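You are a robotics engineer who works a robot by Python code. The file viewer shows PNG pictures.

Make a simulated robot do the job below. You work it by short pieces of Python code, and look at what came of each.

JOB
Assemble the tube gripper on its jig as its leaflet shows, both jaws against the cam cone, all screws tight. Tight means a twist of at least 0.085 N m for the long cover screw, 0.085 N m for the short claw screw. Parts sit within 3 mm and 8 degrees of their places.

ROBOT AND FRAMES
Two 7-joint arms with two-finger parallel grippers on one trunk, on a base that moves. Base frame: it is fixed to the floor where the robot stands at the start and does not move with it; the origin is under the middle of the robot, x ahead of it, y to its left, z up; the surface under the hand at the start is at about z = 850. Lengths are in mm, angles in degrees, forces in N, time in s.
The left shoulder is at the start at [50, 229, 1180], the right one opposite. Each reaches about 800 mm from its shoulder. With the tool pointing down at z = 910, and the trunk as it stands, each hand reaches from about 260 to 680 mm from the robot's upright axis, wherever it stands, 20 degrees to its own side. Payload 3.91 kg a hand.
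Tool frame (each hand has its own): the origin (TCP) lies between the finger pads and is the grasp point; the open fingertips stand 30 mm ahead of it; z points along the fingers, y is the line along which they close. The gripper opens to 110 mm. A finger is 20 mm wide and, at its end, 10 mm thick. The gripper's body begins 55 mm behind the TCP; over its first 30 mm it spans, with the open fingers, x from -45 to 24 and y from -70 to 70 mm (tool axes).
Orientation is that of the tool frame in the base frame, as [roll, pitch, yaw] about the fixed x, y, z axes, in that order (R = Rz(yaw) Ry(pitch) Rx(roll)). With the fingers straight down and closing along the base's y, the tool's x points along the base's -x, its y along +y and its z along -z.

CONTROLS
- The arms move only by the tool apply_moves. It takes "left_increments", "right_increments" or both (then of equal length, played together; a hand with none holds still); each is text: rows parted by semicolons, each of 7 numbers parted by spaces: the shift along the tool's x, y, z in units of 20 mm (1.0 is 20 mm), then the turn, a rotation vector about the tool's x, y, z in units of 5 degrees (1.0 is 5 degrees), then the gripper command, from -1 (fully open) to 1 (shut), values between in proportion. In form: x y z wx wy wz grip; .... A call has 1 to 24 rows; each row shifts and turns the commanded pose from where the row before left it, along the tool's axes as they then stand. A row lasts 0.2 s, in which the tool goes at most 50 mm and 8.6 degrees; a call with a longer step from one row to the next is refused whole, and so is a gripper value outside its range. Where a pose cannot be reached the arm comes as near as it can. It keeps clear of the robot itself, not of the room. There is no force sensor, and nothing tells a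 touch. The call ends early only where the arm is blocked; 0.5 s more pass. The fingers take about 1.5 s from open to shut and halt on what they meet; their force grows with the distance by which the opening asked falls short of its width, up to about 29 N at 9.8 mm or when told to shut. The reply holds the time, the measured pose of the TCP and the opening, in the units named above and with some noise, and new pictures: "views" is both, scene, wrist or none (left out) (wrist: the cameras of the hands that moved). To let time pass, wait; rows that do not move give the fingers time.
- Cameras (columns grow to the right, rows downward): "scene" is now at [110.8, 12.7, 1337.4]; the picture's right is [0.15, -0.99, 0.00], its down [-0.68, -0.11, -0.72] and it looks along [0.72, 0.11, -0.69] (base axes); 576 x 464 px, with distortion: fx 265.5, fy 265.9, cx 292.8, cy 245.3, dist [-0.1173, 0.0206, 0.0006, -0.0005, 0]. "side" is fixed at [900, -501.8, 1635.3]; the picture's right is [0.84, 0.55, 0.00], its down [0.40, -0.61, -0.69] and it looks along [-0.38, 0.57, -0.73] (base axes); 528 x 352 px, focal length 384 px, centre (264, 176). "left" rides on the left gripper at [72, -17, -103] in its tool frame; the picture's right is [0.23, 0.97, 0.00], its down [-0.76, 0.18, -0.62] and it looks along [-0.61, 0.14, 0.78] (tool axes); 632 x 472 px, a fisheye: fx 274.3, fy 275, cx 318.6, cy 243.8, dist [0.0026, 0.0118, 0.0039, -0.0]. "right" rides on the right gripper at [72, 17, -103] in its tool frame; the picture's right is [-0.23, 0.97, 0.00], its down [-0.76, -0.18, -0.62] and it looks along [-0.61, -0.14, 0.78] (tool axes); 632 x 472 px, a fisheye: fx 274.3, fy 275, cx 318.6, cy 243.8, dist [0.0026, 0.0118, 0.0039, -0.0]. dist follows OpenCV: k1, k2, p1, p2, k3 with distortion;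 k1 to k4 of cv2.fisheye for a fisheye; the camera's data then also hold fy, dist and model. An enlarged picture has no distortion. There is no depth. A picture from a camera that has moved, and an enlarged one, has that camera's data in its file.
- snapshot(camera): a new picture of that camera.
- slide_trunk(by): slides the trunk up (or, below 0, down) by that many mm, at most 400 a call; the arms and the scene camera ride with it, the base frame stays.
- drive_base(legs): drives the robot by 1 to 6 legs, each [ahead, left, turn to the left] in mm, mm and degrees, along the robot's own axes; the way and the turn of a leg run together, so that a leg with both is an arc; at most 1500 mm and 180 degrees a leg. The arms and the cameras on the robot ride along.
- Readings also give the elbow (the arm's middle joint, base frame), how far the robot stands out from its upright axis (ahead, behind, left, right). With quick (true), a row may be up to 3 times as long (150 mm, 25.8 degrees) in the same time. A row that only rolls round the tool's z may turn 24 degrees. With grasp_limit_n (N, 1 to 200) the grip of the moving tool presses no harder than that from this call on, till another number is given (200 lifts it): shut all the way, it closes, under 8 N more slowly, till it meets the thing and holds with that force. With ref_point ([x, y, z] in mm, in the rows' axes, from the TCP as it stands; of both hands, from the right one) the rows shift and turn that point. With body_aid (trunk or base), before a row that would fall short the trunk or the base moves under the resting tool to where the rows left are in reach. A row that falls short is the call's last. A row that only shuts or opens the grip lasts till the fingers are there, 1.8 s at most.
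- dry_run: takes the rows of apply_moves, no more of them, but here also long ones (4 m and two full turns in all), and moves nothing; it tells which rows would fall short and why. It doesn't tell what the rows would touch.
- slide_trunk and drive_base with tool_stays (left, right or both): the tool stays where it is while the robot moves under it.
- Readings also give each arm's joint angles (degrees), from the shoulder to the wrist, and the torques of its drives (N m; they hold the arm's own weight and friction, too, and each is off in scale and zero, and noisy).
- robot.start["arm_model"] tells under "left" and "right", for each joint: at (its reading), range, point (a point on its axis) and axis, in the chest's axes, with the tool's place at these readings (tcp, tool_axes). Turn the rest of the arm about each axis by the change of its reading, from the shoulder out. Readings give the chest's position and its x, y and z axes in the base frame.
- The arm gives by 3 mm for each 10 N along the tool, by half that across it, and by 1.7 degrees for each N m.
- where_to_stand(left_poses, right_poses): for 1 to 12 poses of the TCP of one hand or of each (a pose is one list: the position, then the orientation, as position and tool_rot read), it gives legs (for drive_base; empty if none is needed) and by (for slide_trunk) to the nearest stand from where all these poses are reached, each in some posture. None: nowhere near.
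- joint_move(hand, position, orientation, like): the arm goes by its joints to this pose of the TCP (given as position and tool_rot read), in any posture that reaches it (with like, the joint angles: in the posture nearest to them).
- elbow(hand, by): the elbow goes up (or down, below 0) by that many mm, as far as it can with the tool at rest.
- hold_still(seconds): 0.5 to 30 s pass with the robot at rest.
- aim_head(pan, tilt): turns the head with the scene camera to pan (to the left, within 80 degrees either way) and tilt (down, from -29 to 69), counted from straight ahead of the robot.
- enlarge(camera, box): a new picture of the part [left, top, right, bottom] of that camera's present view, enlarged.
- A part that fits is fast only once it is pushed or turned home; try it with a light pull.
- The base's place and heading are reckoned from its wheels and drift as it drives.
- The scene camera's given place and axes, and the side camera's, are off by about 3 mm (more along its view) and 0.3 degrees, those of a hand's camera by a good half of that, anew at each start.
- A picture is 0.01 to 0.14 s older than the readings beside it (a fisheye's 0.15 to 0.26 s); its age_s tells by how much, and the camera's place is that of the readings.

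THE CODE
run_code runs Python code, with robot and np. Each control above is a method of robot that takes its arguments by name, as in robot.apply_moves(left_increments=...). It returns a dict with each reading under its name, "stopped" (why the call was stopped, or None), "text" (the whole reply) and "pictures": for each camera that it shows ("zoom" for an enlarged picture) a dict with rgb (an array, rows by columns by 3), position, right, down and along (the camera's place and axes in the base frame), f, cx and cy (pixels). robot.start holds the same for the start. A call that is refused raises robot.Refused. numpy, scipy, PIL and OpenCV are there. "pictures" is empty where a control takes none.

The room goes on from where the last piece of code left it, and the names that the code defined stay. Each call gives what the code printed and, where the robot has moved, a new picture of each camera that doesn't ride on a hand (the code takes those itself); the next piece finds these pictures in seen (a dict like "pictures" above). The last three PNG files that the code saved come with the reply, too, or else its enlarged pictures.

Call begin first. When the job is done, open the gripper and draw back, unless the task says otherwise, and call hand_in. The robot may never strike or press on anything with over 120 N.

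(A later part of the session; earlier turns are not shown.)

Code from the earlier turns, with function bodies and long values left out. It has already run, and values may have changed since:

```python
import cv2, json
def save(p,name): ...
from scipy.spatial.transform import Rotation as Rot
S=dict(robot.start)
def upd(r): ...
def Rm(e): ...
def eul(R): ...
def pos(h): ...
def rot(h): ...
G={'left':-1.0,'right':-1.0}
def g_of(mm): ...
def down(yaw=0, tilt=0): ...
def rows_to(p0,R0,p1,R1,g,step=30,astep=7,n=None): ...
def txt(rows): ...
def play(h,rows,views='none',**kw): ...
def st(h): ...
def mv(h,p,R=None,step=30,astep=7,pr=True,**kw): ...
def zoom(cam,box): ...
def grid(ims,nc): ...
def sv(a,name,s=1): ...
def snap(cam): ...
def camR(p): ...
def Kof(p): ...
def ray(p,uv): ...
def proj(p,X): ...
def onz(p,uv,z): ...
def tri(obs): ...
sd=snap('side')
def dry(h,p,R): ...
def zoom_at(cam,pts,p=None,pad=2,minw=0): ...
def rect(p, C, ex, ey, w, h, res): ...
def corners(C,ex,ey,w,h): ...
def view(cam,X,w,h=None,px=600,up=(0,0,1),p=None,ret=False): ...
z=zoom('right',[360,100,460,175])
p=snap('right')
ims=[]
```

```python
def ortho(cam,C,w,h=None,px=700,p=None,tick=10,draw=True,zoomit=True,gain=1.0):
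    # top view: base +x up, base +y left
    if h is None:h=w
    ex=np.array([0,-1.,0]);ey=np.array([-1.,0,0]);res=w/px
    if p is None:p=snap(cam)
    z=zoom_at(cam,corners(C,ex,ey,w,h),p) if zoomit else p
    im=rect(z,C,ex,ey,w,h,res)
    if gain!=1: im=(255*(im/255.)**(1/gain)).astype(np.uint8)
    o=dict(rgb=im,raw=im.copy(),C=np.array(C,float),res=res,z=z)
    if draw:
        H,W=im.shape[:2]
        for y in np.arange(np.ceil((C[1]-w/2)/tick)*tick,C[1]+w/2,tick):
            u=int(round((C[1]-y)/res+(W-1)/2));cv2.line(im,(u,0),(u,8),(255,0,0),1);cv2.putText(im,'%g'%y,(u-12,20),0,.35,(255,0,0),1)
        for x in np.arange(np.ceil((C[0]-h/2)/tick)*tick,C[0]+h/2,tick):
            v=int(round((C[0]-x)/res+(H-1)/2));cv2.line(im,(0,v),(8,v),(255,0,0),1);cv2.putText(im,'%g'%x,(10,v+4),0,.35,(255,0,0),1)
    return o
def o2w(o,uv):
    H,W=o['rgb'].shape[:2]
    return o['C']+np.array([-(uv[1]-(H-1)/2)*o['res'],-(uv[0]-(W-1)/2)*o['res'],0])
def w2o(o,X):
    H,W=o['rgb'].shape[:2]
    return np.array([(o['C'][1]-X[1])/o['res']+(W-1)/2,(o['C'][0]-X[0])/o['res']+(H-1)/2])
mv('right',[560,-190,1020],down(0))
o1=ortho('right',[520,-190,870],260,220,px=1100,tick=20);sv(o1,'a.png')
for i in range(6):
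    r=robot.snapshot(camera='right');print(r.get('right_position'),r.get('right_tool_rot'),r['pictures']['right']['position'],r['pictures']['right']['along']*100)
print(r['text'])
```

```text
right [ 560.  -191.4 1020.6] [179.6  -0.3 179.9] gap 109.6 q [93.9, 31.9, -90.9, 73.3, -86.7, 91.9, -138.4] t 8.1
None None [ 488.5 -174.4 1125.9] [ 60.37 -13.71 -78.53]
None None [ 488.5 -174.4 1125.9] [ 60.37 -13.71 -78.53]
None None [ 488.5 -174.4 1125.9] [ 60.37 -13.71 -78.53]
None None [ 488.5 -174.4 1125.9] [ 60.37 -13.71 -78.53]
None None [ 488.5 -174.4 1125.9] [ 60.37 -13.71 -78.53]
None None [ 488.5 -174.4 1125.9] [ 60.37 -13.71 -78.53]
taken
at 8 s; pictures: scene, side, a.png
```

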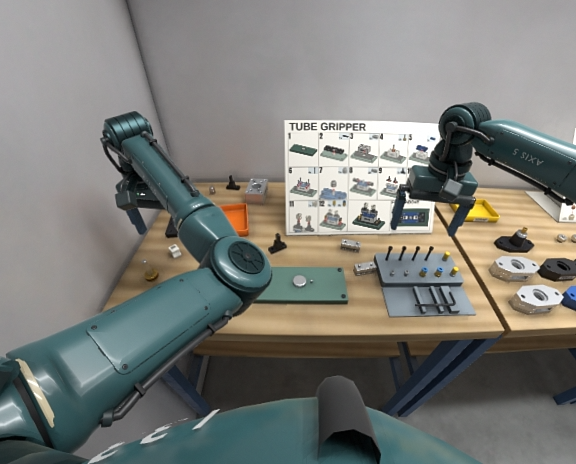

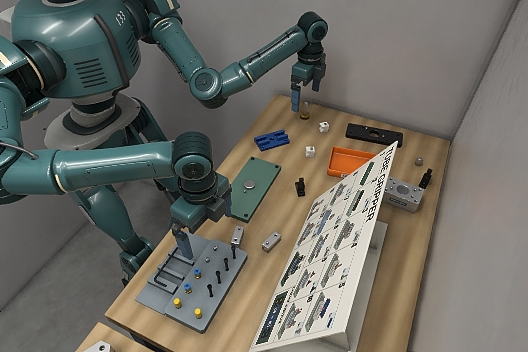

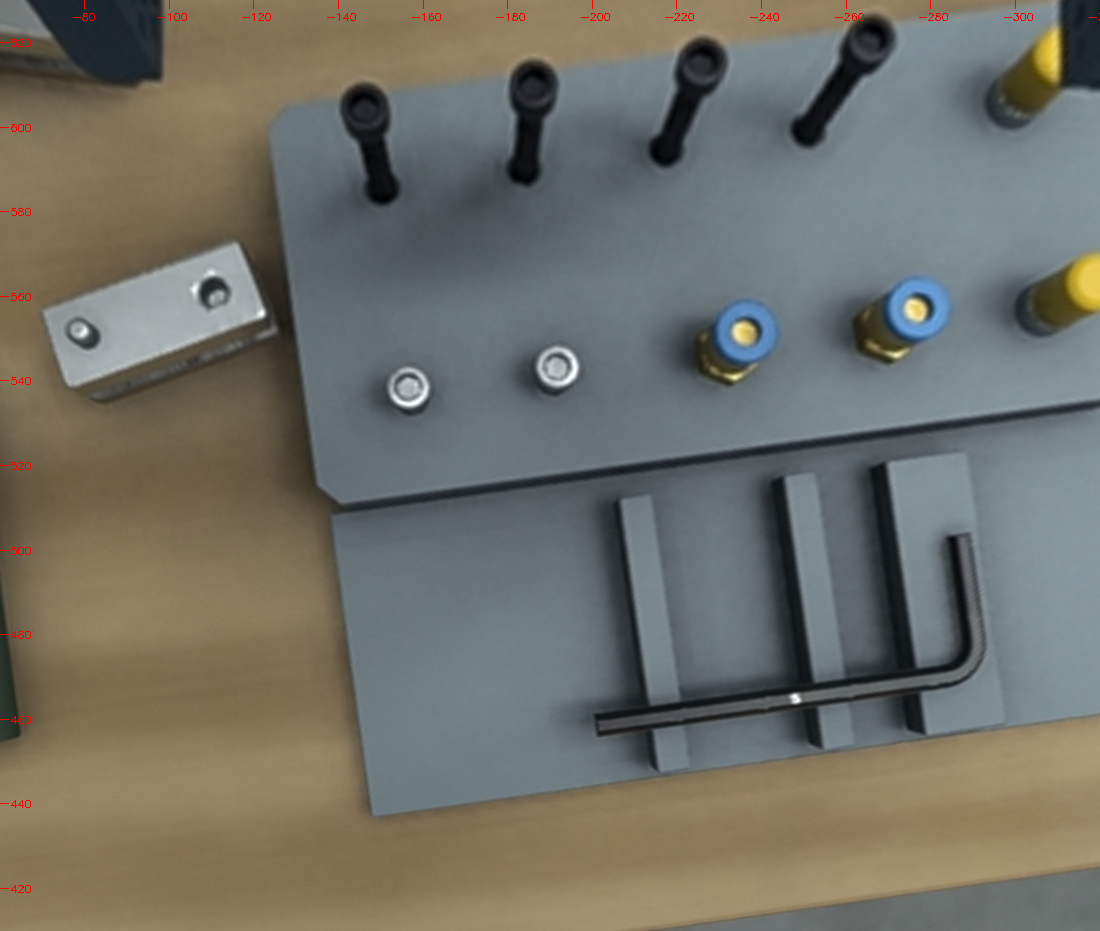

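```python
def rel(h,p):
    R=rot(h);return R.T@(p['position']-pos(h)),Rot.from_matrix(R.T@camR(p)).as_rotvec(degrees=True)
for i in range(6):
    r=upd(robot.hold_still(seconds=0.5));p=snap('right');print(r['right_position'],r['right_tool_rot'],p['position'],p['along']*100,*rel('right',p),r['right_finger_gap'],r['right_joint torques'])
print(repr(p['along'][0]),repr(p['position'][0]),repr(p['dist'][0]))
```

```text
[560.2, -191.1, 1020.4] [179.7, -0.1, 179.8] [ 489.2 -172.6 1124.4] [ 60.61 -13.86 -78.32] [  71.25   18.8  -103.78] [-27.5  -34.53  98.71] 109.6 [14.63, -0.62, 6.31, -0.21, -0.09, 0.03, 0.03]
[560.3, -190.9, 1020.4] [179.7, -0.1, 179.8] [ 489.2 -172.5 1124.5] [ 60.65 -13.86 -78.3 ] [  71.35   18.7  -103.88] [-27.52 -34.55  98.71] 109.6 [14.51, -0.35, 6.34, -0.29, -0.1, 0.05, 0.01]
[560.3, -191.0, 1020.4] [179.7, -0.1, 179.8] [ 489.2 -172.5 1124.5] [ 60.65 -13.86 -78.3 ] [  71.35   18.8  -103.88] [-27.52 -34.55  98.71] 109.6 [14.35, -0.01, 6.6, -0.33, -0.08, 0.03, 0.01]
[560.3, -191.0, 1020.4] [179.7, -0.1, 179.8] [ 489.2 -172.6 1124.4] [ 60.64 -13.87 -78.3 ] [  71.35   18.7  -103.78] [-27.52 -34.55  98.71] 109.6 [14.31, 0.03, 6.4, -0.46, -0.1, 0.06, 0.03]
[560.3, -191.0, 1020.4] [179.7, -0.1, 179.8] [ 489.2 -172.6 1124.4] [ 60.64 -13.87 -78.3 ] [  71.35   18.7  -103.78] [-27.52 -34.55  98.72] 109.6 [14.3, -0.16, 6.5, -0.27, -0.08, 0.04, 0.04]
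[560.3, -191.0, 1020.4] [179.7, -0.1, 179.8] [ 489.2 -172.6 1124.5] [ 60.64 -13.87 -78.3 ] [  71.35   18.7  -103.88] [-27.52 -34.55  98.72] 109.6 [14.32, -0.25, 6.36, -0.37, -0.11, 0.07, 0.0]
np.float64(0.6064) np.float64(489.2) np.float64(0.0026)
at 11 s; pictures: scene, side
```

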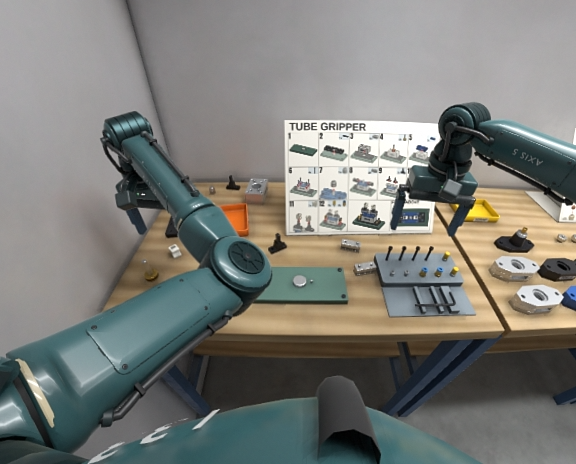

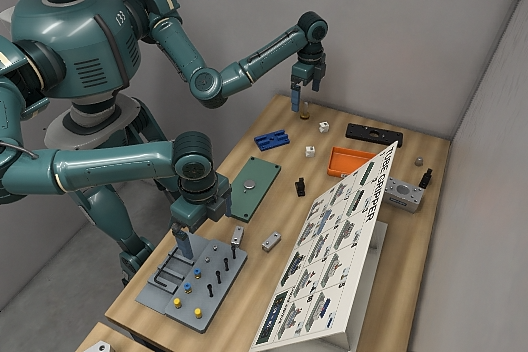

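```python
for uv in [(279,95),(450,140),(105,314)]: print(onz(sd,uv,850))
print('wall/floor', onz(sd,(60,265),0),onz(sd,(5,303),0),onz(sd,(120,200),0))
r=play('right',[[0,0,0,0,0,0,-1]]*3);st('right')
r=play('right',[[0,0,0,0,0,0,-1]]*3);st('right')
r=play('right',[[0,0.02,0,0,0,0,-1]]+[[0,0,0,0,0,0,-1]]*3);st('right')
r=play('right',[[0,0.02,0,0,0,0,-1]]+[[0,0,0,0,0,0,-1]]*3);st('right')
r=play('right',[[0,-0.02,0,0,0,0,-1]]+[[0,0,0,0,0,0,-1]]*3);st('right')
r=play('right',[[0,-0.02,0,0,0,0,-1]]+[[0,0,0,0,0,0,-1]]*3);st('right')
```

```text
[318.23 477.64 850.  ]
[886.4  564.71 850.  ]
[ 431.11 -397.43  850.  ]
wall/floor [-448.12 -239.11    0.  ] [-489.28 -495.86   -0.  ] [-518.46  201.68    0.  ]
right [ 560.3 -191.  1020.4] [179.7  -0.1 179.8] gap 109.6 q [93.9, 31.9, -91.0, 73.3, -86.8, 91.9, -138.3] t 11.8
right [ 560.3 -191.  1020.4] [179.7  -0.1 179.8] gap 109.6 q [93.9, 31.9, -91.0, 73.3, -86.8, 91.9, -138.3] t 12.5
right [ 560.3 -191.  1020.4] [179.7  -0.1 179.8] gap 109.6 q [93.9, 31.9, -91.0, 73.3, -86.8, 91.9, -138.3] t 13.4
right [ 561.1 -191.3 1020.1] [179.7  -0.1 179.8] gap 109.6 q [93.8, 31.9, -91.0, 73.3, -86.9, 91.8, -138.3] t 14.3
right [ 561.1 -191.3 1020.1] [179.7  -0.1 179.8] gap 109.6 q [93.8, 31.9, -91.0, 73.3, -86.9, 91.8, -138.3] t 15.2
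right [ 561.1 -191.3 1020.1] [179.7  -0.1 179.8] gap 109.6 q [93.8, 31.9, -91.0, 73.3, -86.9, 91.8, -138.3] t 16.1
at 16 s; pictures: scene, side
```

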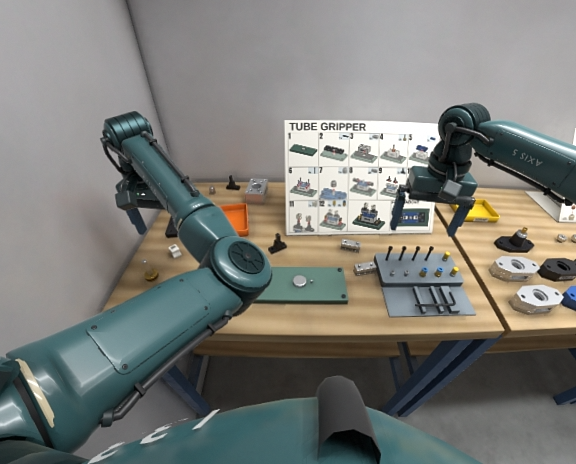

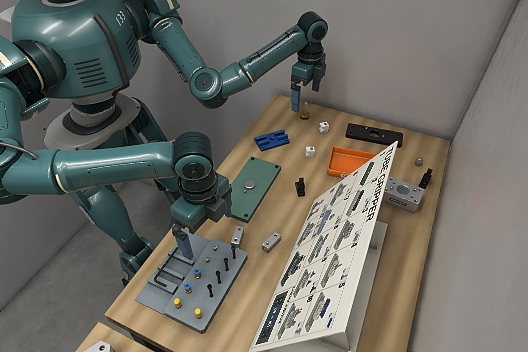

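```python
def jog(h,d,n=2):
    return play(h,[list(rot(h).T@np.array(d,float)/20)+[0,0,0,G[h]]]+[[0,0,0,0,0,0,G[h]]]*n)
p0=pos('right');cum=np.zeros(3)
for d in [[0,.5,0]]*8+[[0,-.5,0]]*8+[[.5,0,0]]*6+[[-.5,0,0]]*6:
    jog('right',d);cum+=d;print(cum,pos('right')-p0,S['right_tool_rot'])
```

```text
[0.  0.5 0. ] [0. 0. 0.] [179.7, -0.1, 179.8]
[0. 1. 0.] [0. 0. 0.] [179.7, -0.1, 179.8]
[0.  1.5 0. ] [0. 0. 0.] [179.7, -0.1, 179.8]
[0. 2. 0.] [-0.5  1.8 -0.6] [179.7, -0.1, 179.8]
[0.  2.5 0. ] [-1.9  2.   0.6] [179.7, -0.1, 179.8]
[0. 3. 0.] [-1.9  2.   0.5] [179.7, -0.1, 179.8]
[0.  3.5 0. ] [-1.9  2.   0.5] [179.7, -0.1, 179.8]
[0. 4. 0.] [ 0.3  3.1 -0.2] [179.7, -0.1, 179.8]
[0.  3.5 0. ] [ 0.2  3.1 -0.3] [179.7, -0.1, 179.8]
[0. 3. 0.] [ 0.2  2.3 -0.6] [179.7, -0.1, 179.8]
[0.  2.5 0. ] [ 0.2  2.3 -0.7] [179.7, -0.1, 179.8]
[0. 2. 0.] [-1.   3.2  0.2] [179.7, -0.1, 179.8]
[0.  1.5 0. ] [-0.9  3.2  0.3] [179.7, -0.1, 179.8]
[0. 1. 0.] [ 0.3  0.9 -1. ] [179.7, -0.1, 179.8]
[0.  0.5 0. ] [ 0.3  0.8 -1. ] [179.7, -0.1, 179.8]
[0. 0. 0.] [-0.6  0.   0.5] [179.7, -0.1, 179.8]
[0.5 0.  0. ] [-0.6  0.   0.5] [179.7, -0.1, 179.8]
[1. 0. 0.] [ 1.6  0.5 -0.4] [179.7, -0.1, 179.8]
[1.5 0.  0. ] [ 1.6  0.5 -0.4] [179.7, -0.1, 179.8]
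[2. 0. 0.] [ 0.6  0.1 -0.6] [-179.9, -0.1, 179.8]
[2.5 0.  0. ] [ 0.7  0.1 -0.4] [-179.9, 0.0, 179.8]
[3. 0. 0.] [ 0.7  0.  -0.4] [-179.9, 0.0, 179.8]
[2.5 0.  0. ] [ 0.7  0.  -0.4] [-179.9, 0.0, 179.8]
[2. 0. 0.] [ 0.2  0.  -0.4] [-179.9, 0.0, 179.8]
[1.5 0.  0. ] [-1.1  0.  -0.2] [-179.9, 0.0, 179.8]
[1. 0. 0.] [-1.  -0.2 -0.1] [-179.9, 0.0, 179.8]
[0.5 0.  0. ] [-1.  -0.1 -0.1] [-179.9, 0.0, 179.8]
[0. 0. 0.] [-1.9  0.3 -0.1] [-179.9, 0.0, 179.8]
at 36 s; pictures: scene, side
```

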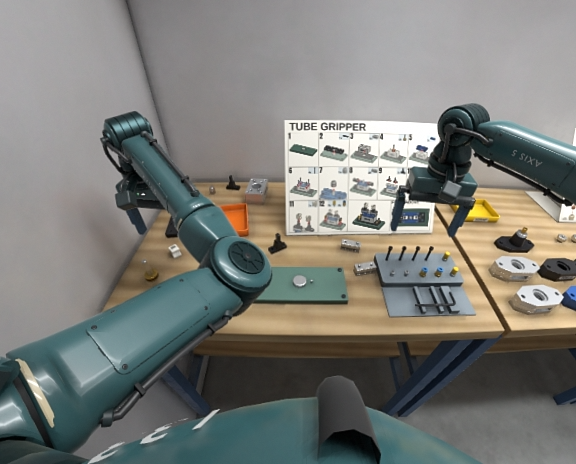

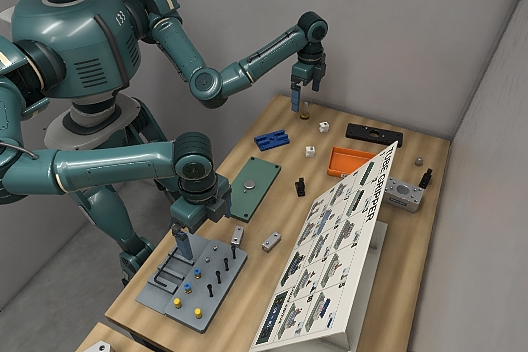

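```python
CMD={h:[pos(h),rot(h)] for h in('left','right')}
CMD['right']=[np.array([559.7,-190.7,1020.2]),Rm([179.9,-0.05,179.9])]
CMD['left']=[np.array([488.6,343.3,999.6]),down(0)]
def play(h,rows,views='none',**kw):
    r=None
    for i in range(0,len(rows),24):
        ch=np.round(np.array(rows[i:i+24],float),5)
        r=upd(robot.apply_moves(**{h+'_increments':txt(ch)},views=views,**kw))
        p,R=CMD[h]
        for x in ch:
            p=p+R@(x[:3]*20);R=R@Rot.from_rotvec(x[3:6]*5,degrees=True).as_matrix()
        CMD[h]=[p,R];G[h]=float(ch[-1][6])
        if r['stopped']:
            print(r['text'][:400]);CMD[h]=[pos(h),rot(h)];break
    return r
def err(h): return pos(h)-CMD[h][0],Rot.from_matrix(rot(h)@CMD[h][1].T).as_rotvec(degrees=True)
def st(h):
    e=err(h);print(h,pos(h),np.array(S[h+'_tool_rot']),'err',e[0],e[1],'gap',S[h+'_finger_gap'],'q',S[h+'_joint angles'])
def Z(h,n=1): return [[0,0,0,0,0,0,G[h]]]*n
def mv(h,p=None,R=None,step=30,astep=7,pr=True,settle=2,n=None,**kw):
    if R is None: R=CMD[h][1]
    if p is None: p=CMD[h][0]
    r=play(h,rows_to(CMD[h][0],CMD[h][1],np.array(p,float),R,G[h],step,astep,n)+Z(h,settle),**kw)
    if pr: st(h)
    return r
def jog(h,d,**kw): return mv(h,CMD[h][0]+np.array(d,float),**kw)
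for k in range(3):
    jog('right',[0,0,20],pr=False);print('up',*err('right'))
    jog('right',[0,0,-20],pr=False,step=10);print('dn',*err('right'))
for k in range(2):
    jog('right',[0,0,20],pr=False);print('up',*err('right'))
    for i in range(5):
        jog('right',[0,0,-4],pr=False,step=2);print('dn',*err('right'))
for d in ([10,0,0],[-10,0,0],[0,10,0],[0,-10,0]):
    jog('right',d,pr=False);print(d,*err('right'))
    upd(robot.hold_still(seconds=2));print(d,*err('right'))
```

```text
up [ 1.9 -0.2  0.2] [-0.2  -0.05 -0.1 ]
dn [ 0.6  1.2 -1.5] [-0.2  -0.05 -0.1 ]
up [ 0.7 -0.8  0.2] [-0.2  -0.05 -0.1 ]
dn [ 0.5 -0.4  0.7] [-0.3  -0.05 -0.1 ]
up [-0.  -0.2  1.5] [-0.3  -0.05 -0.1 ]
dn [ 0.8 -0.6  0.4] [-0.3  -0.05 -0.1 ]
up [ 0.8 -0.   1.9] [-0.2  -0.05 -0.1 ]
dn [ 1.1 -1.6  0.9] [-0.2  -0.05 -0.1 ]
dn [ 0.7 -1.2  0.6] [-0.2  -0.05 -0.1 ]
dn [ 2.3 -1.2  0.5] [-0.2  -0.05 -0.1 ]
dn [ 1.6 -0.   0.7] [-0.3  -0.05 -0.1 ]
dn [ 0.7 -1.4  0.4] [-0.2  -0.05 -0.1 ]
up [-0.1  1.4 -0.5] [-0.2  -0.05 -0.1 ]
dn [-0.4 -0.  -0.8] [-0.2  -0.05 -0.1 ]
dn [ 0.7 -0.1 -0.1] [-0.2  -0.05 -0.1 ]
dn [ 0.3 -0.5 -0.3] [-0.2  -0.05 -0.1 ]
dn [ 1.  -1.7 -0.2] [-0.2  -0.05 -0.1 ]
dn [ 1.1 -1.  -1. ] [-0.3  -0.05 -0.1 ]
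[10, 0, 0] [ 1.3 -1.1  0.3] [-0.2   0.05 -0.1 ]
[10, 0, 0] [ 1.3 -1.2  0.4] [-0.2  -0.05 -0.1 ]
[-10, 0, 0] [ 0.9  0.3 -0.7] [-0.2  -0.05 -0.1 ]
[-10, 0, 0] [ 0.7  0.4 -0.6] [-0.2  -0.05 -0.1 ]
[0, 10, 0] [ 2.1 -0.5 -0.9] [-0.3  -0.05 -0.1 ]
[0, 10, 0] [ 2.1 -0.4 -0.9] [-0.2  -0.05 -0.1 ]
[0, -10, 0] [-0.   0.5  0.3] [-0.2  -0.05 -0.1 ]
[0, -10, 0] [-0.   0.4  0.4] [-0.2  -0.05 -0.1 ]
at 62 s; pictures: scene, side
```

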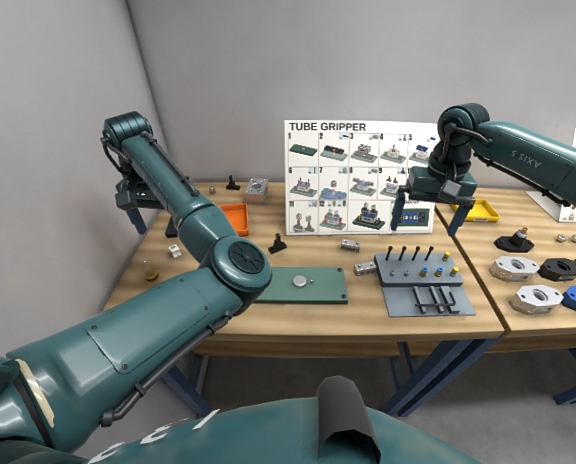

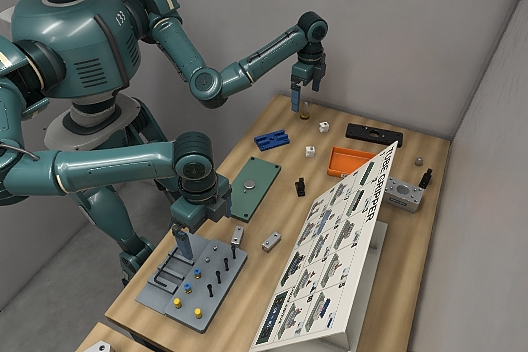

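```python
X0=np.array([537,-175,870.])
p=snap('right');u=proj(p,X0);box=[u[0]-40,u[1]-30,u[0]+40,u[1]+30]
z0=zoom('right',box);print(z0['f'],np.linalg.norm(X0-z0['position']))
ex=np.array([0,-1.,0]);ey=np.array([-1.,0,0])
def shift(z):
    zz=dict(z0);zz['rgb']=z['rgb']
    a=rect(z0,X0,ex,ey,55,35,.1).mean(2).astype(np.float32);b=rect(zz,X0,ex,ey,55,35,.1).mean(2).astype(np.float32)
    M=np.eye(2,3,dtype=np.float32)
    a=cv2.GaussianBlur(a,(0,0),3);b=cv2.GaussianBlur(b,(0,0),3)
    t=a[100:-100,60:-60];m=cv2.matchTemplate(b,t,cv2.TM_CCOEFF_NORMED);j,i=np.unravel_index(m.argmax(),m.shape)
    return np.array([(j-100)*.1,(i-60)*.1])
p0=pos('right');cum=np.zeros(3)
for d in [[0,.5,0]]*8+[[0,-.5,0]]*8+[[.5,0,0]]*6+[[-.5,0,0]]*6:
    jog('right',d,pr=False,settle=3);cum+=d;z=zoom('right',box);print(cum[:2],'read',pos('right')-p0,'cam',z['position']-z0['position'],'img',shift(z),z['along']*100)
sv(z,'a.png',.4)
```

```text
1888.7 257.2177482212298
[0.  0.5] read [0. 0. 0.] cam [0. 0. 0.] img [0. 0.] [ 60.59 -14.66 -78.19]
[0. 1.] read [1.9 0.4 1. ] cam [0.3 1.5 1.7] img [-0.2  1.1] [ 60.63 -14.48 -78.2 ]
[0.  1.5] read [1.9 0.4 1. ] cam [0.3 1.4 1.7] img [-0.1  1.1] [ 60.63 -14.49 -78.2 ]
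[0. 2.] read [1.9 0.4 1. ] cam [0.3 1.4 1.7] img [-0.2  1. ] [ 60.63 -14.49 -78.2 ]
[0.  2.5] read [0.9 1.3 0.2] cam [-1.2  1.4  1.3] img [-0.4  2.1] [ 60.61 -14.47 -78.21]
[0. 3.] read [ 0.5  2.3 -2.3] cam [-0.3  3.6  1.8] img [-0.5  3.1] [ 60.62 -14.56 -78.19]
[0.  3.5] read [ 0.5  2.2 -2.3] cam [-0.3  3.5  1.8] img [-0.5  3.1] [ 60.62 -14.56 -78.19]
[0. 4.] read [ 0.8  2.2 -0.5] cam [-1.9  3.5 -0.5] img [-0.7  4.1] [ 60.62 -14.55 -78.19]
[0.  3.5] read [ 0.8  2.2 -0.6] cam [-1.9  3.5 -0.5] img [-0.7  4.2] [ 60.62 -14.55 -78.19]
[0. 3.] read [ 0.7  2.  -0.5] cam [0.  3.3 1.3] img [-0.3  3.1] [ 60.67 -14.5  -78.16]
[0.  2.5] read [ 0.6  2.  -0.6] cam [0.  3.4 1.2] img [-0.3  3.1] [ 60.66 -14.5  -78.17]
[0. 2.] read [ 0.8  0.6 -0.9] cam [-1.2  2.   1.1] img [-0.2  2.2] [ 60.59 -14.53 -78.22]
[0.  1.5] read [ 2.  -0.1 -1.2] cam [-0.6  0.1  0.8] img [0.  1.1] [ 60.59 -14.56 -78.22]
[0. 1.] read [ 2.  -0.1 -1.2] cam [-0.6  0.1  0.8] img [0. 1.] [ 60.59 -14.55 -78.22]
[0.  0.5] read [ 1.1 -0.9 -0.6] cam [-1.  -0.8  0.3] img [0.2 0.1] [ 60.74 -14.48 -78.11]
[0. 0.] read [ 1.1 -0.9 -0.6] cam [-1.  -0.8  0.3] img [0.2 0.1] [ 60.74 -14.48 -78.11]
[0.5 0. ] read [ 1.1 -0.8 -0.6] cam [-1.  -0.7  0.3] img [0.1 0.1] [ 60.74 -14.48 -78.11]
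[1. 0.] read [ 1.1 -0.8 -0.6] cam [-1.  -0.7  0.3] img [0.1 0.1] [ 60.74 -14.48 -78.11]
[1.5 0. ] read [ 2.  -0.3  1.1] cam [1.1 0.2 0.6] img [1.2 0.3] [ 60.61 -14.79 -78.15]
[2. 0.] read [ 2.9 -1.1 -0.1] cam [ 1.6 -0.1  0. ] img [ 2.2 -0.7] [ 60.55 -14.49 -78.25]
[2.5 0. ] read [ 2.8 -0.9 -0.2] cam [ 2.4 -1.3  1.5] img [ 2.3 -0.5] [ 60.6  -14.53 -78.21]
[3. 0.] read [ 2.8 -1.  -0.3] cam [ 2.4 -1.3  1.4] img [ 2.2 -0.6] [ 60.59 -14.53 -78.22]
[2.5 0. ] read [ 2.8 -1.  -0.3] cam [ 2.4 -1.4  1.5] img [ 2.2 -0.6] [ 60.59 -14.53 -78.22]
[2. 0.] read [ 2.8 -1.  -0.3] cam [ 2.4 -1.4  1.5] img [ 2.3 -0.6] [ 60.59 -14.53 -78.22]
[1.5 0. ] read [ 2.3 -3.1 -0.5] cam [-0.2 -1.1  1.6] img [ 1.2 -0.7] [ 60.66 -14.66 -78.14]
[1. 0.] read [ 2.3 -3.  -0.5] cam [-0.2 -1.   1.6] img [ 1.3 -0.7] [ 60.66 -14.66 -78.14]
[0.5 0. ] read [-0.1 -0.8  0.1] cam [-1.  -0.3  0.3] img [0.1 0.2] [ 60.6  -14.65 -78.19]
[0. 0.] read [ 0.2 -0.8 -1. ] cam [-0.1  0.2  0.2] img [-0.2  0. ] [ 60.62 -14.51 -78.19]
at 87 s; pictures: scene, side, a.png
```

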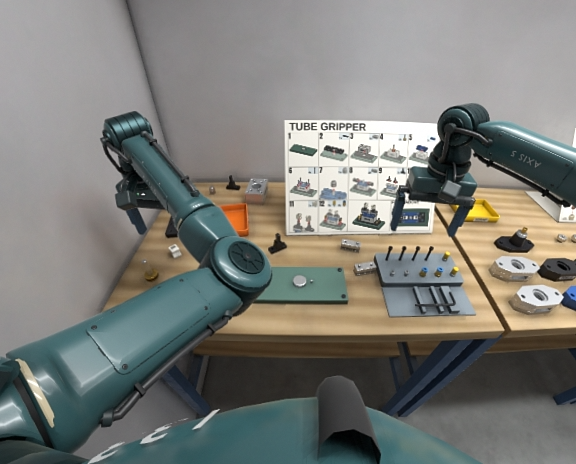

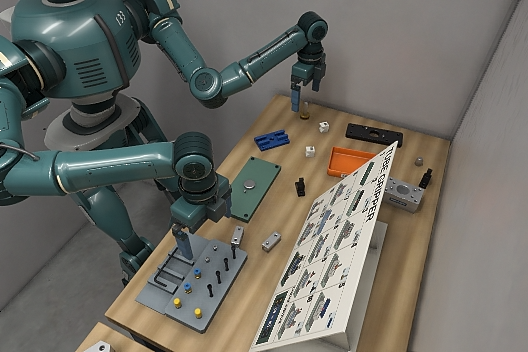

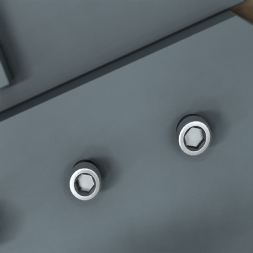

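```python
c0=CMD['right'][0].copy()
for off,via in [([0,0,0],[0,0,20]),([0,0,0],[0,0,20]),([0,0,0],[10,0,0]),([0,0,0],[-10,0,0]),([0,0,0],[0,10,0]),([0,0,0],[0,-10,0]),([0,0,0],[0,0,4]),([0,.3,0],[0,0,4]),([0,.6,0],[0,0,4]),([0,.9,0],[0,0,4]),([0,1.2,0],[0,0,4]),([.3,0,0],[0,0,4]),([.6,0,0],[0,0,4]),([.9,0,0],[0,0,4]),([1.2,0,0],[0,0,4]),([0,.3,0],[0,0,20]),([0,.6,0],[0,0,20]),([.3,0,0],[0,0,20]),([.6,0,0],[0,0,20])]:
    mv('right',c0+off+via,pr=False,settle=1);mv('right',c0+off,pr=False,settle=3,step=10);z=zoom('right',box)
    print(off,via,'img',shift(z),S['right_tool_rot'],S['right_joint angles'],S['chest position'])
sv(z,'a.png',.1)
```

```text
[0, 0, 0] [0, 0, 20] img [-0.3  0.1] [-179.9, 0.0, 179.8] [94.5, 31.7, -91.6, 73.4, -86.6, 91.9, -138.2] [-0.0, -0.5, 1177.5]
[0, 0, 0] [0, 0, 20] img [-1.3 -0.3] [-179.9, 0.0, 179.8] [94.4, 32.0, -91.4, 73.7, -86.8, 92.0, -138.0] [-0.0, -0.5, 1177.5]
[0, 0, 0] [10, 0, 0] img [-0.7  0.1] [-179.9, 0.0, 179.8] [94.3, 31.8, -91.3, 73.6, -86.9, 92.0, -138.1] [-0.0, -0.5, 1177.5]
[0, 0, 0] [-10, 0, 0] img [-0.6  0.1] [-179.9, 0.0, 179.8] [94.2, 31.7, -91.2, 73.3, -87.0, 92.1, -138.2] [-0.0, -0.5, 1177.5]
[0, 0, 0] [0, 10, 0] img [-0.9  0.6] [-179.9, 0.0, 179.8] [94.1, 31.8, -91.1, 73.5, -87.0, 92.2, -138.0] [-0.0, -0.5, 1177.5]
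[0, 0, 0] [0, -10, 0] img [-0.9  0.3] [-179.9, 0.0, 179.8] [94.1, 31.8, -91.0, 73.5, -87.1, 92.2, -138.1] [-0.0, -0.5, 1177.5]
[0, 0, 0] [0, 0, 4] img [-0.7  0.2] [-179.9, 0.0, 179.8] [94.1, 31.8, -90.9, 73.5, -87.1, 92.3, -138.1] [-0.0, -0.5, 1177.5]
[0, 0.3, 0] [0, 0, 4] img [-0.7  0.2] [-179.9, 0.0, 179.8] [94.0, 31.8, -90.9, 73.5, -87.2, 92.3, -138.1] [-0.0, -0.5, 1177.5]
[0, 0.6, 0] [0, 0, 4] img [-0.6  0.3] [-179.9, 0.0, 179.8] [94.1, 31.8, -90.8, 73.5, -87.2, 92.4, -138.1] [-0.0, -0.5, 1177.5]
[0, 0.9, 0] [0, 0, 4] img [-0.7  0.8] [-179.9, 0.0, 179.8] [94.0, 31.7, -90.8, 73.5, -87.2, 92.4, -138.0] [-0.0, -0.5, 1177.5]
[0, 1.2, 0] [0, 0, 4] img [-0.7  0.8] [-179.9, 0.0, 179.8] [94.0, 31.7, -90.7, 73.5, -87.2, 92.4, -138.0] [-0.0, -0.5, 1177.5]
[0.3, 0, 0] [0, 0, 4] img [1.1 0.2] [-179.9, 0.0, 179.8] [94.0, 31.5, -90.7, 73.0, -87.2, 92.5, -138.4] [-0.0, -0.5, 1177.5]
[0.6, 0, 0] [0, 0, 4] img [1.1 0.1] [-179.9, 0.0, 179.8] [94.0, 31.6, -90.6, 73.0, -87.2, 92.5, -138.4] [-0.0, -0.5, 1177.5]
[0.9, 0, 0] [0, 0, 4] img [0.9 0.2] [-179.9, 0.0, 179.8] [94.0, 31.6, -90.6, 73.0, -87.3, 92.5, -138.4] [-0.0, -0.5, 1177.5]
[1.2, 0, 0] [0, 0, 4] img [0.8 0.1] [-179.9, 0.0, 179.8] [93.9, 31.6, -90.6, 73.0, -87.3, 92.5, -138.3] [-0.0, -0.5, 1177.5]
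[0, 0.3, 0] [0, 0, 20] img [-1.  -0.4] [-179.9, 0.0, 179.8] [93.2, 31.9, -90.8, 73.7, -87.8, 91.7, -138.1] [-0.3, -0.7, 1183.7]
[0, 0.6, 0] [0, 0, 20] img [-0.9  0.7] [-179.9, 0.0, 179.8] [93.1, 31.8, -90.5, 73.7, -87.9, 91.9, -137.9] [-0.2, -0.7, 1183.7]
[0.3, 0, 0] [0, 0, 20] img [ 0.  -0.2] [-179.9, 0.0, 179.8] [93.0, 31.8, -90.3, 73.4, -88.0, 92.0, -138.2] [-0.2, -0.7, 1183.7]
[0.6, 0, 0] [0, 0, 20] img [ 0.6 -1. ] [-179.9, -0.1, 179.9] [92.9, 31.8, -90.1, 73.2, -88.1, 92.2, -138.3] [-0.2, -0.7, 1183.7]
at 118 s; pictures: scene, side, a.png
```

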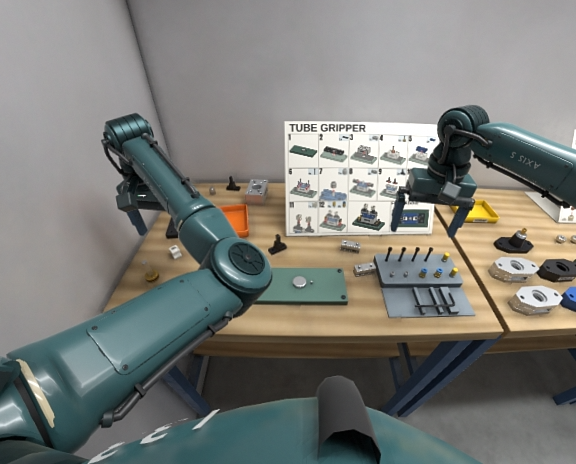

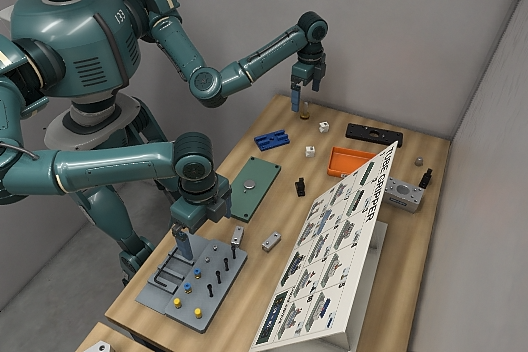

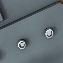

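```python
def dry(h,p,R,n=4):
    rows=rows_to(CMD[h][0],CMD[h][1],np.array(p,float),R,G[h],n=n)
    r=robot.dry_run(**{h+'_increments':txt(rows)}); print(r['text']); return r
mv('right',[400,-330,1100])
dry('left',[520,80,1020],down(0))
mv('left',[488,300,1030])
r=upd(robot.elbow(hand='left',by=80));print(r['text'])
```

```text
right [ 401.6 -328.6 1101.2] [-179.9   -0.3  179.9] err [1.6 1.4 1.2] [-0.2   0.25  0.  ] gap 109.6 q [100.8, 68.9, -82.9, 110.4, -80.1, 104.8, -136.9]
left hand would fall short: row 1, 2, 3, 4 (row 1: the arm would meet the robot's body; short by 59.0 mm and 0.0 degrees; another posture of the arm reaches the last pose; with body_aid the robot looks for a place from which the rows are in reach)
left [ 487.9  337.7 1006. ] [-180.    0. -180.] err [ -0.1  37.7 -24. ] [-0.  0.  0.] gap 110.3 q [65.4, -23.4, 53.1, 92.1, -66.1, -115.3, -55.8]
time_s: 121.7
left_position: [487.8, 337.4, 1005.9]
left_tool_rot: [-180.0, 0.0, -180.0]
left_finger_gap: 110.3
left_joint angles: [65.4, -23.5, 53.1, 92.1, -66.1, -115.3, -55.8]
left_joint torques: [13.09, 0.18, -5.34, 2.41, 0.02, 0.12, 0.03]
left_elbow: [317.3, 118.6, 1075.6]
left hand out of reach, approached as far as the arm can: row 1
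right_position: [401.2, -327.9, 1101.4]
right_tool_rot: [-179.9, -0.3, 179.8]
right_finger_gap: 109.6
right_joint angles: [100.7, 68.8, -82.9, 110.4, -80.1, 104.8, -136.7]
right_joint torques: [8.32, -1.98, 6.33, -0.86, -0.07, 0.05, 0.0]
right_elbow: [177.7, -508.6, 1208.5]
trunk travel left (down, up): [-404.0, 99.0]
robot x, y, heading: [-0.3, 0.4, -0.1]
stands out: [536.0, 295.0, 407.0, 575.0]
chest position: [-0.2, -0.7, 1183.7]
chest axes: [[1.0, 0.0, 0.0], [0.0, 1.0, 0.0], [0.0, 0.0, 1.0]]
head pan, tilt: [8.8, 43.5]
at 122 s; pictures: scene, side
```

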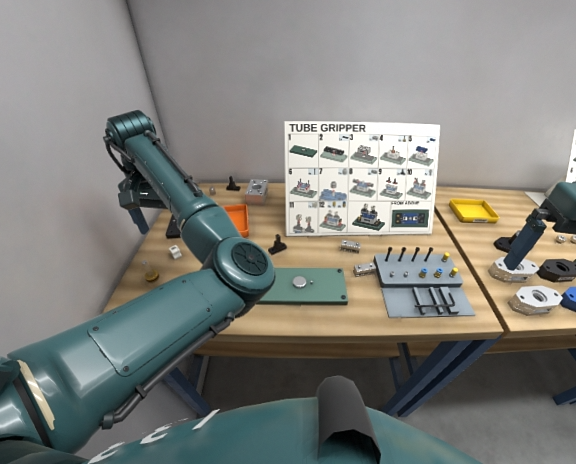

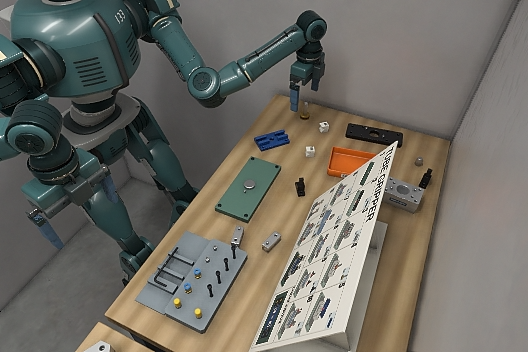

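```python
CMD['left']=[pos('left'),down(0)]
AM=robot.start['arm_model']
def fk(h,q,chest=None,axes=None,allp=False):
    m=AM[h];R=np.eye(3);t=np.zeros(3);P=[]
    for i in range(7):
        a=np.array(m['axis'][i]);a=a/np.linalg.norm(a);pt=np.array(m['point'][i])
        P.append(R@pt+t)
        Ri=Rot.from_rotvec(a*np.radians(q[i]-m['at'][i])).as_matrix()
        t=t+R@(pt-Ri@pt);R=R@Ri
    c=np.array(S['chest position'] if chest is None else chest);A=np.array(S['chest axes'] if axes is None else axes).T
    p=A@(R@np.array(m['tcp'])+t)+c;Rt=A@R@np.array(m['tool_axes']).T
    if allp: return p,Rt,[A@x+c for x in P]
    return p,Rt
for h in('left','right'):
    p_,R_,P=fk(h,S[h+'_joint angles'],allp=True);print(p_,pos(h),eul(R_),P[3],S[h+'_elbow'])
for q in ([94,32,-91,73,-87,92,-138],): print(fk('right',q,allp=True))
for q in ([94,32,91,73,87,92,138],[94,32,91,73,-93,-92,-42]): 
    p_,R_,P=fk('left',q,allp=True);print(p_,eul(R_),P[3])
print(robot.where_to_stand(left_poses=[[878,343,870,180,0,180],[838,244,880,180,0,180],[680,455,870,180,0,180]])['text'])
```

```text
[ 488.78  336.1  1004.35] [ 487.8  337.4 1005.9] [-179.98   -0.02  179.95] [ 319.12  119.34 1073.58] [317.3, 118.6, 1075.6]
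[ 401.81 -328.5  1099.17] [ 401.2 -327.9 1101.4] [-179.89   -0.22  179.81] [ 177.63 -511.53 1210.44] [177.7, -508.6, 1208.5]
(array([ 561.93, -195.03, 1024.29]), array([[-1.  ,  0.02,  0.  ],
       [ 0.02,  1.  ,  0.  ],
       [ 0.  ,  0.  , -1.  ]]), [array([  49.8, -165.3, 1183.7]), array([  49.8, -229.7, 1183.7]), array([ 128.51, -278.97, 1189.24]), array([ 322.61, -377.02, 1202.51]), array([ 408.14, -329.18, 1206.93]), array([ 561.95, -195.36, 1214.29]), array([ 561.97, -195.28, 1159.29])])
[ 250.76  692.63 1002.53] [-176.47   -2.2  -117.16] [ 301.56  409.54 1200.93]
[ 250.77  692.67 1002.48] [-176.48   -2.19 -117.17] [ 301.56  409.54 1200.93]
legs: [[150.0, 75.0, 0.0], [0.0, 0.0, -60.0]]
by: -100.0
at 122 s; pictures: scene, side
```

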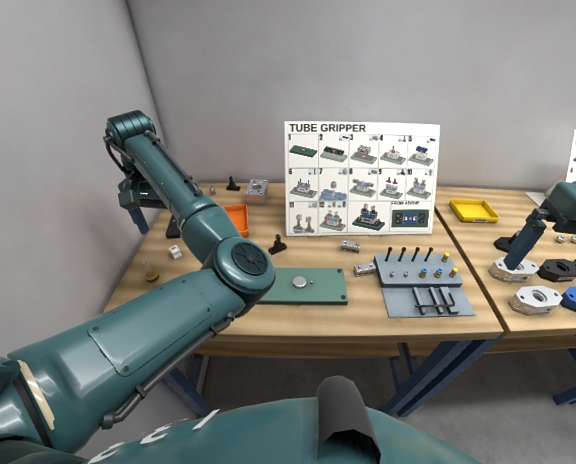

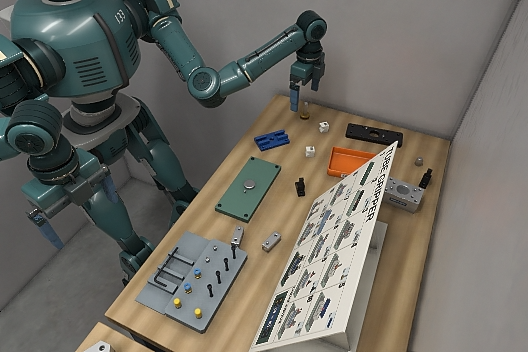

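```python
from scipy.optimize import least_squares
def ik(h,p,R,q0,w=0.02,chest=None,axes=None):
    rg=np.array(AM[h]['range']);q0=np.clip(np.array(q0,float),rg[:,0]+.1,rg[:,1]-.1)
    def f(q):
        a,B=fk(h,q,chest,axes);return np.r_[a-p,5*Rot.from_matrix(B@R.T).as_rotvec(degrees=True),w*(q-q0)]
    s=least_squares(f,q0,bounds=(rg[:,0],rg[:,1]));return s.x,np.linalg.norm(s.fun[:6])
for s3 in(1,-1):
  for s5 in (1,-1):
    for s6 in (1,-1):
      for s7 in (1,-1):
        q=[94,32,91*s3,73,87*s5,92*s6,138*s7];p_,R_,P=fk('left',q,allp=True)
        if R_[2,2]<-.9: print(q,p_,eul(R_),P[3])
```

```text
[94, 32, 91, 73, 87, 92, 138] [ 250.76  692.63 1002.53] [-176.47   -2.2  -117.16] [ 301.56  409.54 1200.93]
[94, 32, 91, 73, 87, 92, -138] [ 250.76  692.63 1002.53] [178.18  -3.74 -33.04] [ 301.56  409.54 1200.93]
[94, 32, 91, 73, -87, -92, 138] [ 269.92  697.82 1003.92] [172.02  -1.82  63.03] [ 301.56  409.54 1200.93]
[94, 32, 91, 73, -87, -92, -138] [ 269.92  697.82 1003.92] [177.33   7.74 146.72] [ 301.56  409.54 1200.93]
[94, 32, -91, 73, 87, -92, 138] [ 574.93  208.57 1025.27] [-175.54    3.9   -82.66] [ 322.69  375.64 1202.51]
[94, 32, -91, 73, 87, -92, -138] [ 574.93  208.57 1025.27] [-175.65   -4.01    1.04] [ 322.69  375.64 1202.51]
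[94, 32, -91, 73, -87, 92, 138] [ 561.91  193.61 1024.31] [-179.98    0.1    96.98] [ 322.69  375.64 1202.51]
[94, 32, -91, 73, -87, 92, -138] [ 561.91  193.61 1024.31] [-179.9    -0.01 -179.02] [ 322.69  375.64 1202.51]
at 122 s; pictures: none, as the robot has not moved
```

```python
q0=np.array(S['left_joint angles'])
q1,e=ik('left',np.array([500,230,1060.]),down(0),[94,25,-80,80,87,-92,41]);print(q1,e)
for t in np.linspace(0,1,11):
    p_,R_,P=fk('left',q0+(q1-q0)*t,allp=True);print(round(t,1),p_,R_[:,2],'elb',P[3],'wr',P[5])
```

```text
[  92.43   44.65  -81.54   91.3    91.99 -100.13   46.95] 0.003071502851559217
0.0 [ 488.78  336.1  1004.35] [-0. -0. -1.] elb [ 319.12  119.34 1073.58] wr [ 488.84  336.17 1194.35]
0.1 [ 543.7   354.1  1098.94] [ 0.33  0.11 -0.94] elb [ 334.51  151.52 1085.85] wr [ 480.23  332.45 1276.72]
0.2 [ 577.37  346.42 1194.43] [ 0.59  0.18 -0.79] elb [ 345.61  183.88 1099.72] wr [ 464.86  312.76 1343.79]
0.3 [ 593.47  314.42 1272.89] [ 0.76  0.17 -0.62] elb [ 352.44  216.21 1114.45] wr [ 448.82  281.64 1391.64]
0.4 [ 598.5   266.71 1320.48] [ 0.85  0.11 -0.52] elb [ 355.05  248.42 1129.39] wr [ 437.23  245.12 1418.59]
0.5 [ 598.27  216.6  1330.77] [ 0.87  0.04 -0.5 ] elb [ 353.51  280.42 1143.98] wr [ 433.48  209.86 1425.09]
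0.6 [ 595.26  177.89 1305.6 ] [ 0.82 -0.02 -0.57] elb [ 347.84  312.15 1157.72] wr [ 438.75  182.33 1413.23]
0.7 [ 587.83  160.39 1253.66] [ 0.72 -0.04 -0.7 ] elb [ 338.05  343.46 1170.22] wr [ 451.9  168.  1386.2]
0.8 [ 571.69  167.03 1187.38] [ 0.54 -0.02 -0.84] elb [ 324.12  374.15 1181.1 ] wr [ 469.75  170.57 1347.68]
0.9 [ 542.75  193.39 1119.45] [ 0.29  0.01 -0.96] elb [ 306.06  403.86 1190.01] wr [ 487.59  191.56 1301.26]
1.0 [ 500.  230. 1060.] [-0.  0. -1.] elb [ 283.92  432.14 1196.66] wr [ 500.  230. 1250.]
at 122 s; pictures: none, as the robot has not moved
```

```python
def sync(h,R=None):
    CMD[h]=[pos(h),rot(h) if R is None else R]
def drive(legs,**kw):
    r=upd(robot.drive_base(legs=legs,**kw));upd(robot.hold_still(seconds=0.5))
    for h in('left','right'): sync(h)
    print('base',S['robot x, y, heading'],'chest',S['chest position'],'out',S['stands out']);return r
def jmove(h,p,R,like=None):
    kw={} if like is None else dict(like=[float(x) for x in like])
    r=upd(robot.joint_move(hand=h,position=[float(x) for x in p],orientation=[float(x) for x in eul(R)],**kw))
    CMD[h]=[np.array(p,float),R];upd(robot.hold_still(seconds=0.5));st(h);print('elbow',S[h+'_elbow']);return r
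drive([[0,-130,0]])
jmove('left',[500,100,1060],down(0),q1)
sv(snap('left'),'a.png')
```

```text
base [-1.0, -134.5, 0.1] chest [2.0, -135.6, 1186.7] out [536.0, 295.0, 407.0, 575.0]
left [ 500.2   99.9 1059.4] [-180.     0.1 -179.9] err [ 0.2 -0.1 -0.6] [ 0.  -0.1  0.1] gap 110.3 q [88.5, 44.8, -76.6, 91.9, 89.2, -102.3, 46.9]
elbow [280.8, 298.1, 1185.1]
at 130 s; pictures: scene, side, a.png
```

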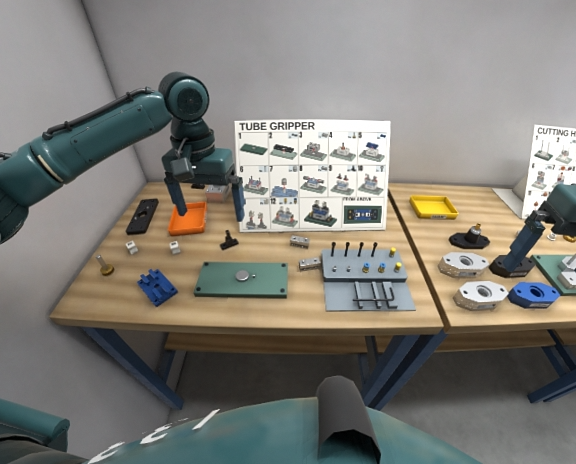

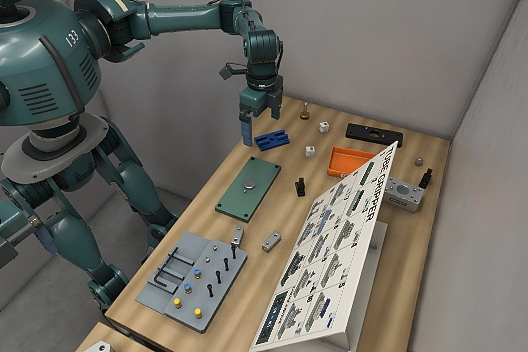

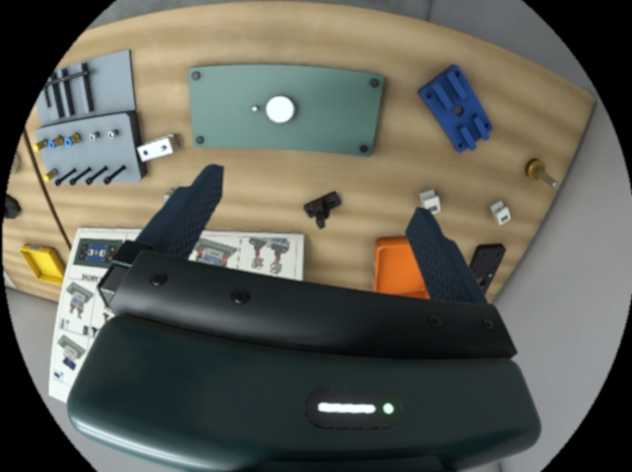

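```python
class Short(Exception): pass
KNOWN=('time_s','left_','right_','trunk','robot x','stands','chest','head','left joints','right joints')
def play(h,rows,views='none',soft=False,**kw):
    r=None
    for i in range(0,len(rows),24):
        ch=np.round(np.array(rows[i:i+24],float),5)
        r=upd(robot.apply_moves(**{h+'_increments':txt(ch)},views=views,**kw))
        p,R=CMD[h]
        for x in ch:
            p=p+R@(x[:3]*20);R=R@Rot.from_rotvec(x[3:6]*5,degrees=True).as_matrix()
        CMD[h]=[p,R];G[h]=float(ch[-1][6])
        odd=[l for l in r['text'].split('\n') if not l.startswith(KNOWN)]
        if odd: print('NOTE',odd)
        if r['stopped'] or any('reach' in l or 'short' in l for l in odd):
            sync(h);st(h)
            if soft: return r
            raise Short()
    return r
mv('left',[520,70,1000],down(0))
o=ortho('left',[485,55,867],260,160,px=1100,tick=20);sv(o,'a.png')
```

```text
left [520.5  69.8 999.7] [ 179.9    0.1 -179.9] err [ 0.5 -0.2 -0.3] [ 0.1 -0.1  0.1] gap 110.3 q [84.2, 39.0, -79.2, 87.0, 85.0, -96.9, 47.3]
at 131 s; pictures: scene, side, a.png
```

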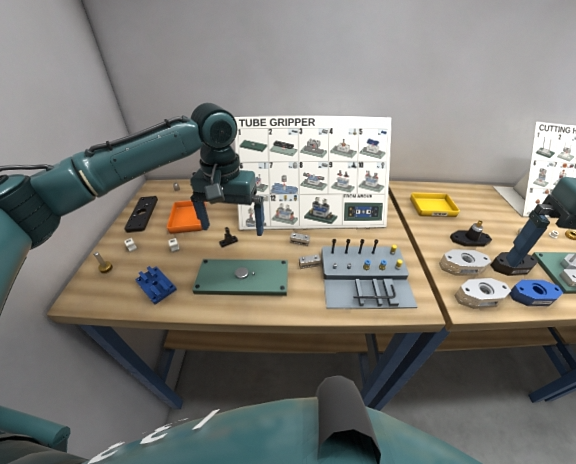

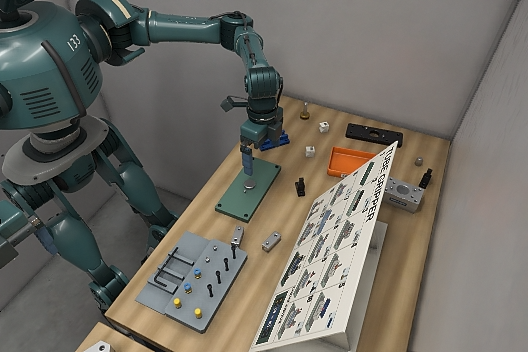

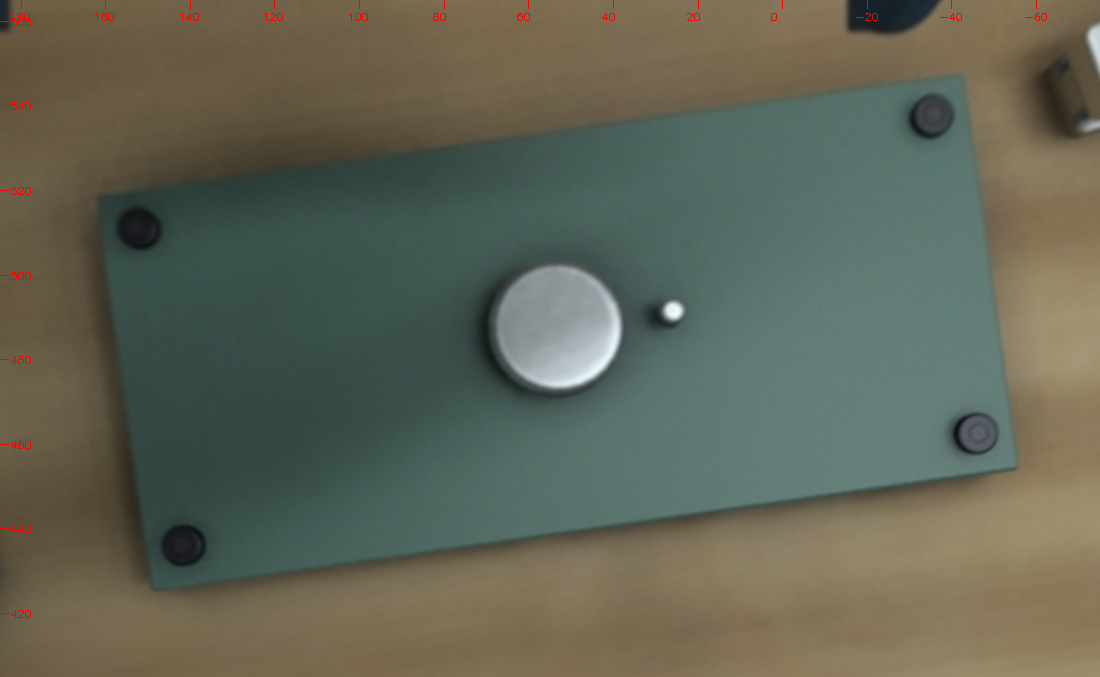

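```python
from scipy import ndimage as ndi
JS=np.array([o2w(o,u) for u in [(139,228),(932,116),(976,433),(183,545)]]);print(JS)
def fitcirc(pts,r=None):
    c=pts.mean(0);r0=np.linalg.norm(pts-c,axis=1).mean()
    if r is None: s=least_squares(lambda x:np.linalg.norm(pts-x[:2],axis=1)-x[2],[*c,r0],loss='cauchy',f_scale=1.);return s.x[:2],s.x[2],np.median(abs(s.fun))
    s=least_squares(lambda x:np.linalg.norm(pts-x,axis=1)-r,c,loss='cauchy',f_scale=1.);return s.x,r,np.median(abs(s.fun))
def radial(f,c,r0,r1,sign=0,n=72,ang=None):
    A=np.radians(np.arange(n)*360/n if ang is None else ang);rs=np.arange(r0,r1,.5)
    xs=c[0]+np.cos(A)[:,None]*rs;ys=c[1]+np.sin(A)[:,None]*rs
    v=ndi.map_coordinates(f,[ys,xs],order=1,mode='nearest');g=ndi.gaussian_filter1d(v,3,axis=1,order=1,mode='nearest')
    g=abs(g) if sign==0 else g*sign
    k=g.argmax(1);return np.c_[xs[np.arange(len(A)),k],ys[np.arange(len(A)),k]],g.max(1)
def jscrew(cam,X,p,dbg=None):
    u=proj(p,X)
    if not(12<u[0]<620 and 10<u[1]<300) or np.hypot(u[0]-318,u[1]-244)>295: return None
    o=ortho(cam,X,22,px=220,p=p,draw=False);im=o['raw'].astype(np.float32)
    f=cv2.GaussianBlur(im[...,1]-.5*im[...,0]-.1*im[...,2],(0,0),1.5)
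    yy,xx=np.mgrid[-70:71,-70:71];rr=np.hypot(xx,yy);t=((rr>54)&(rr<68))/((rr>54)&(rr<68)).sum()-((rr<46)&(rr>25))/((rr<46)&(rr>25)).sum()
    m=cv2.filter2D(f,-1,t.astype(np.float32),borderType=cv2.BORDER_REPLICATE)[60:160,60:160];j,i=np.unravel_index(m.argmax(),m.shape);c=np.array([i+60.,j+60.])
    for it in range(2):
        pts,g=radial(f,c,38,66,1);c,r,e=fitcirc(pts)
    ok=e<1.6 and 44<r<58 and np.percentile(g,15)>.25*np.median(g) and m.max()>4
    if dbg is not None:
        d=o['raw'].copy();cv2.circle(d,(int(round(c[0]*16)),int(round(c[1]*16))),int(r*16),(255,0,0) if ok else (255,255,0),1,cv2.LINE_AA,4);cv2.putText(d,'%.1f %.2f'%(r,e),(3,12),0,.4,(255,255,255));dbg.append(d)
    if not ok: return None
    W=o2w(o,c);v=np.linalg.inv(camR(o['z']))@(W-o['z']['position']);return v/np.linalg.norm(v)
p=snap('left');dbg=[]
print([jscrew('left',X,p,dbg) for X in JS]);sv(grid(dbg,4),'a.png')
```

```text
[[511.   152.03 867.  ]
 [537.47 -35.41 867.  ]
 [462.55 -45.81 867.  ]
 [436.07 141.63 867.  ]]
[array([ 0.31, -0.3 ,  0.9 ]), array([-0.39, -0.34,  0.85]), None, array([ 0.36, -0.55,  0.76])]
at 131 s; pictures: a.png
```

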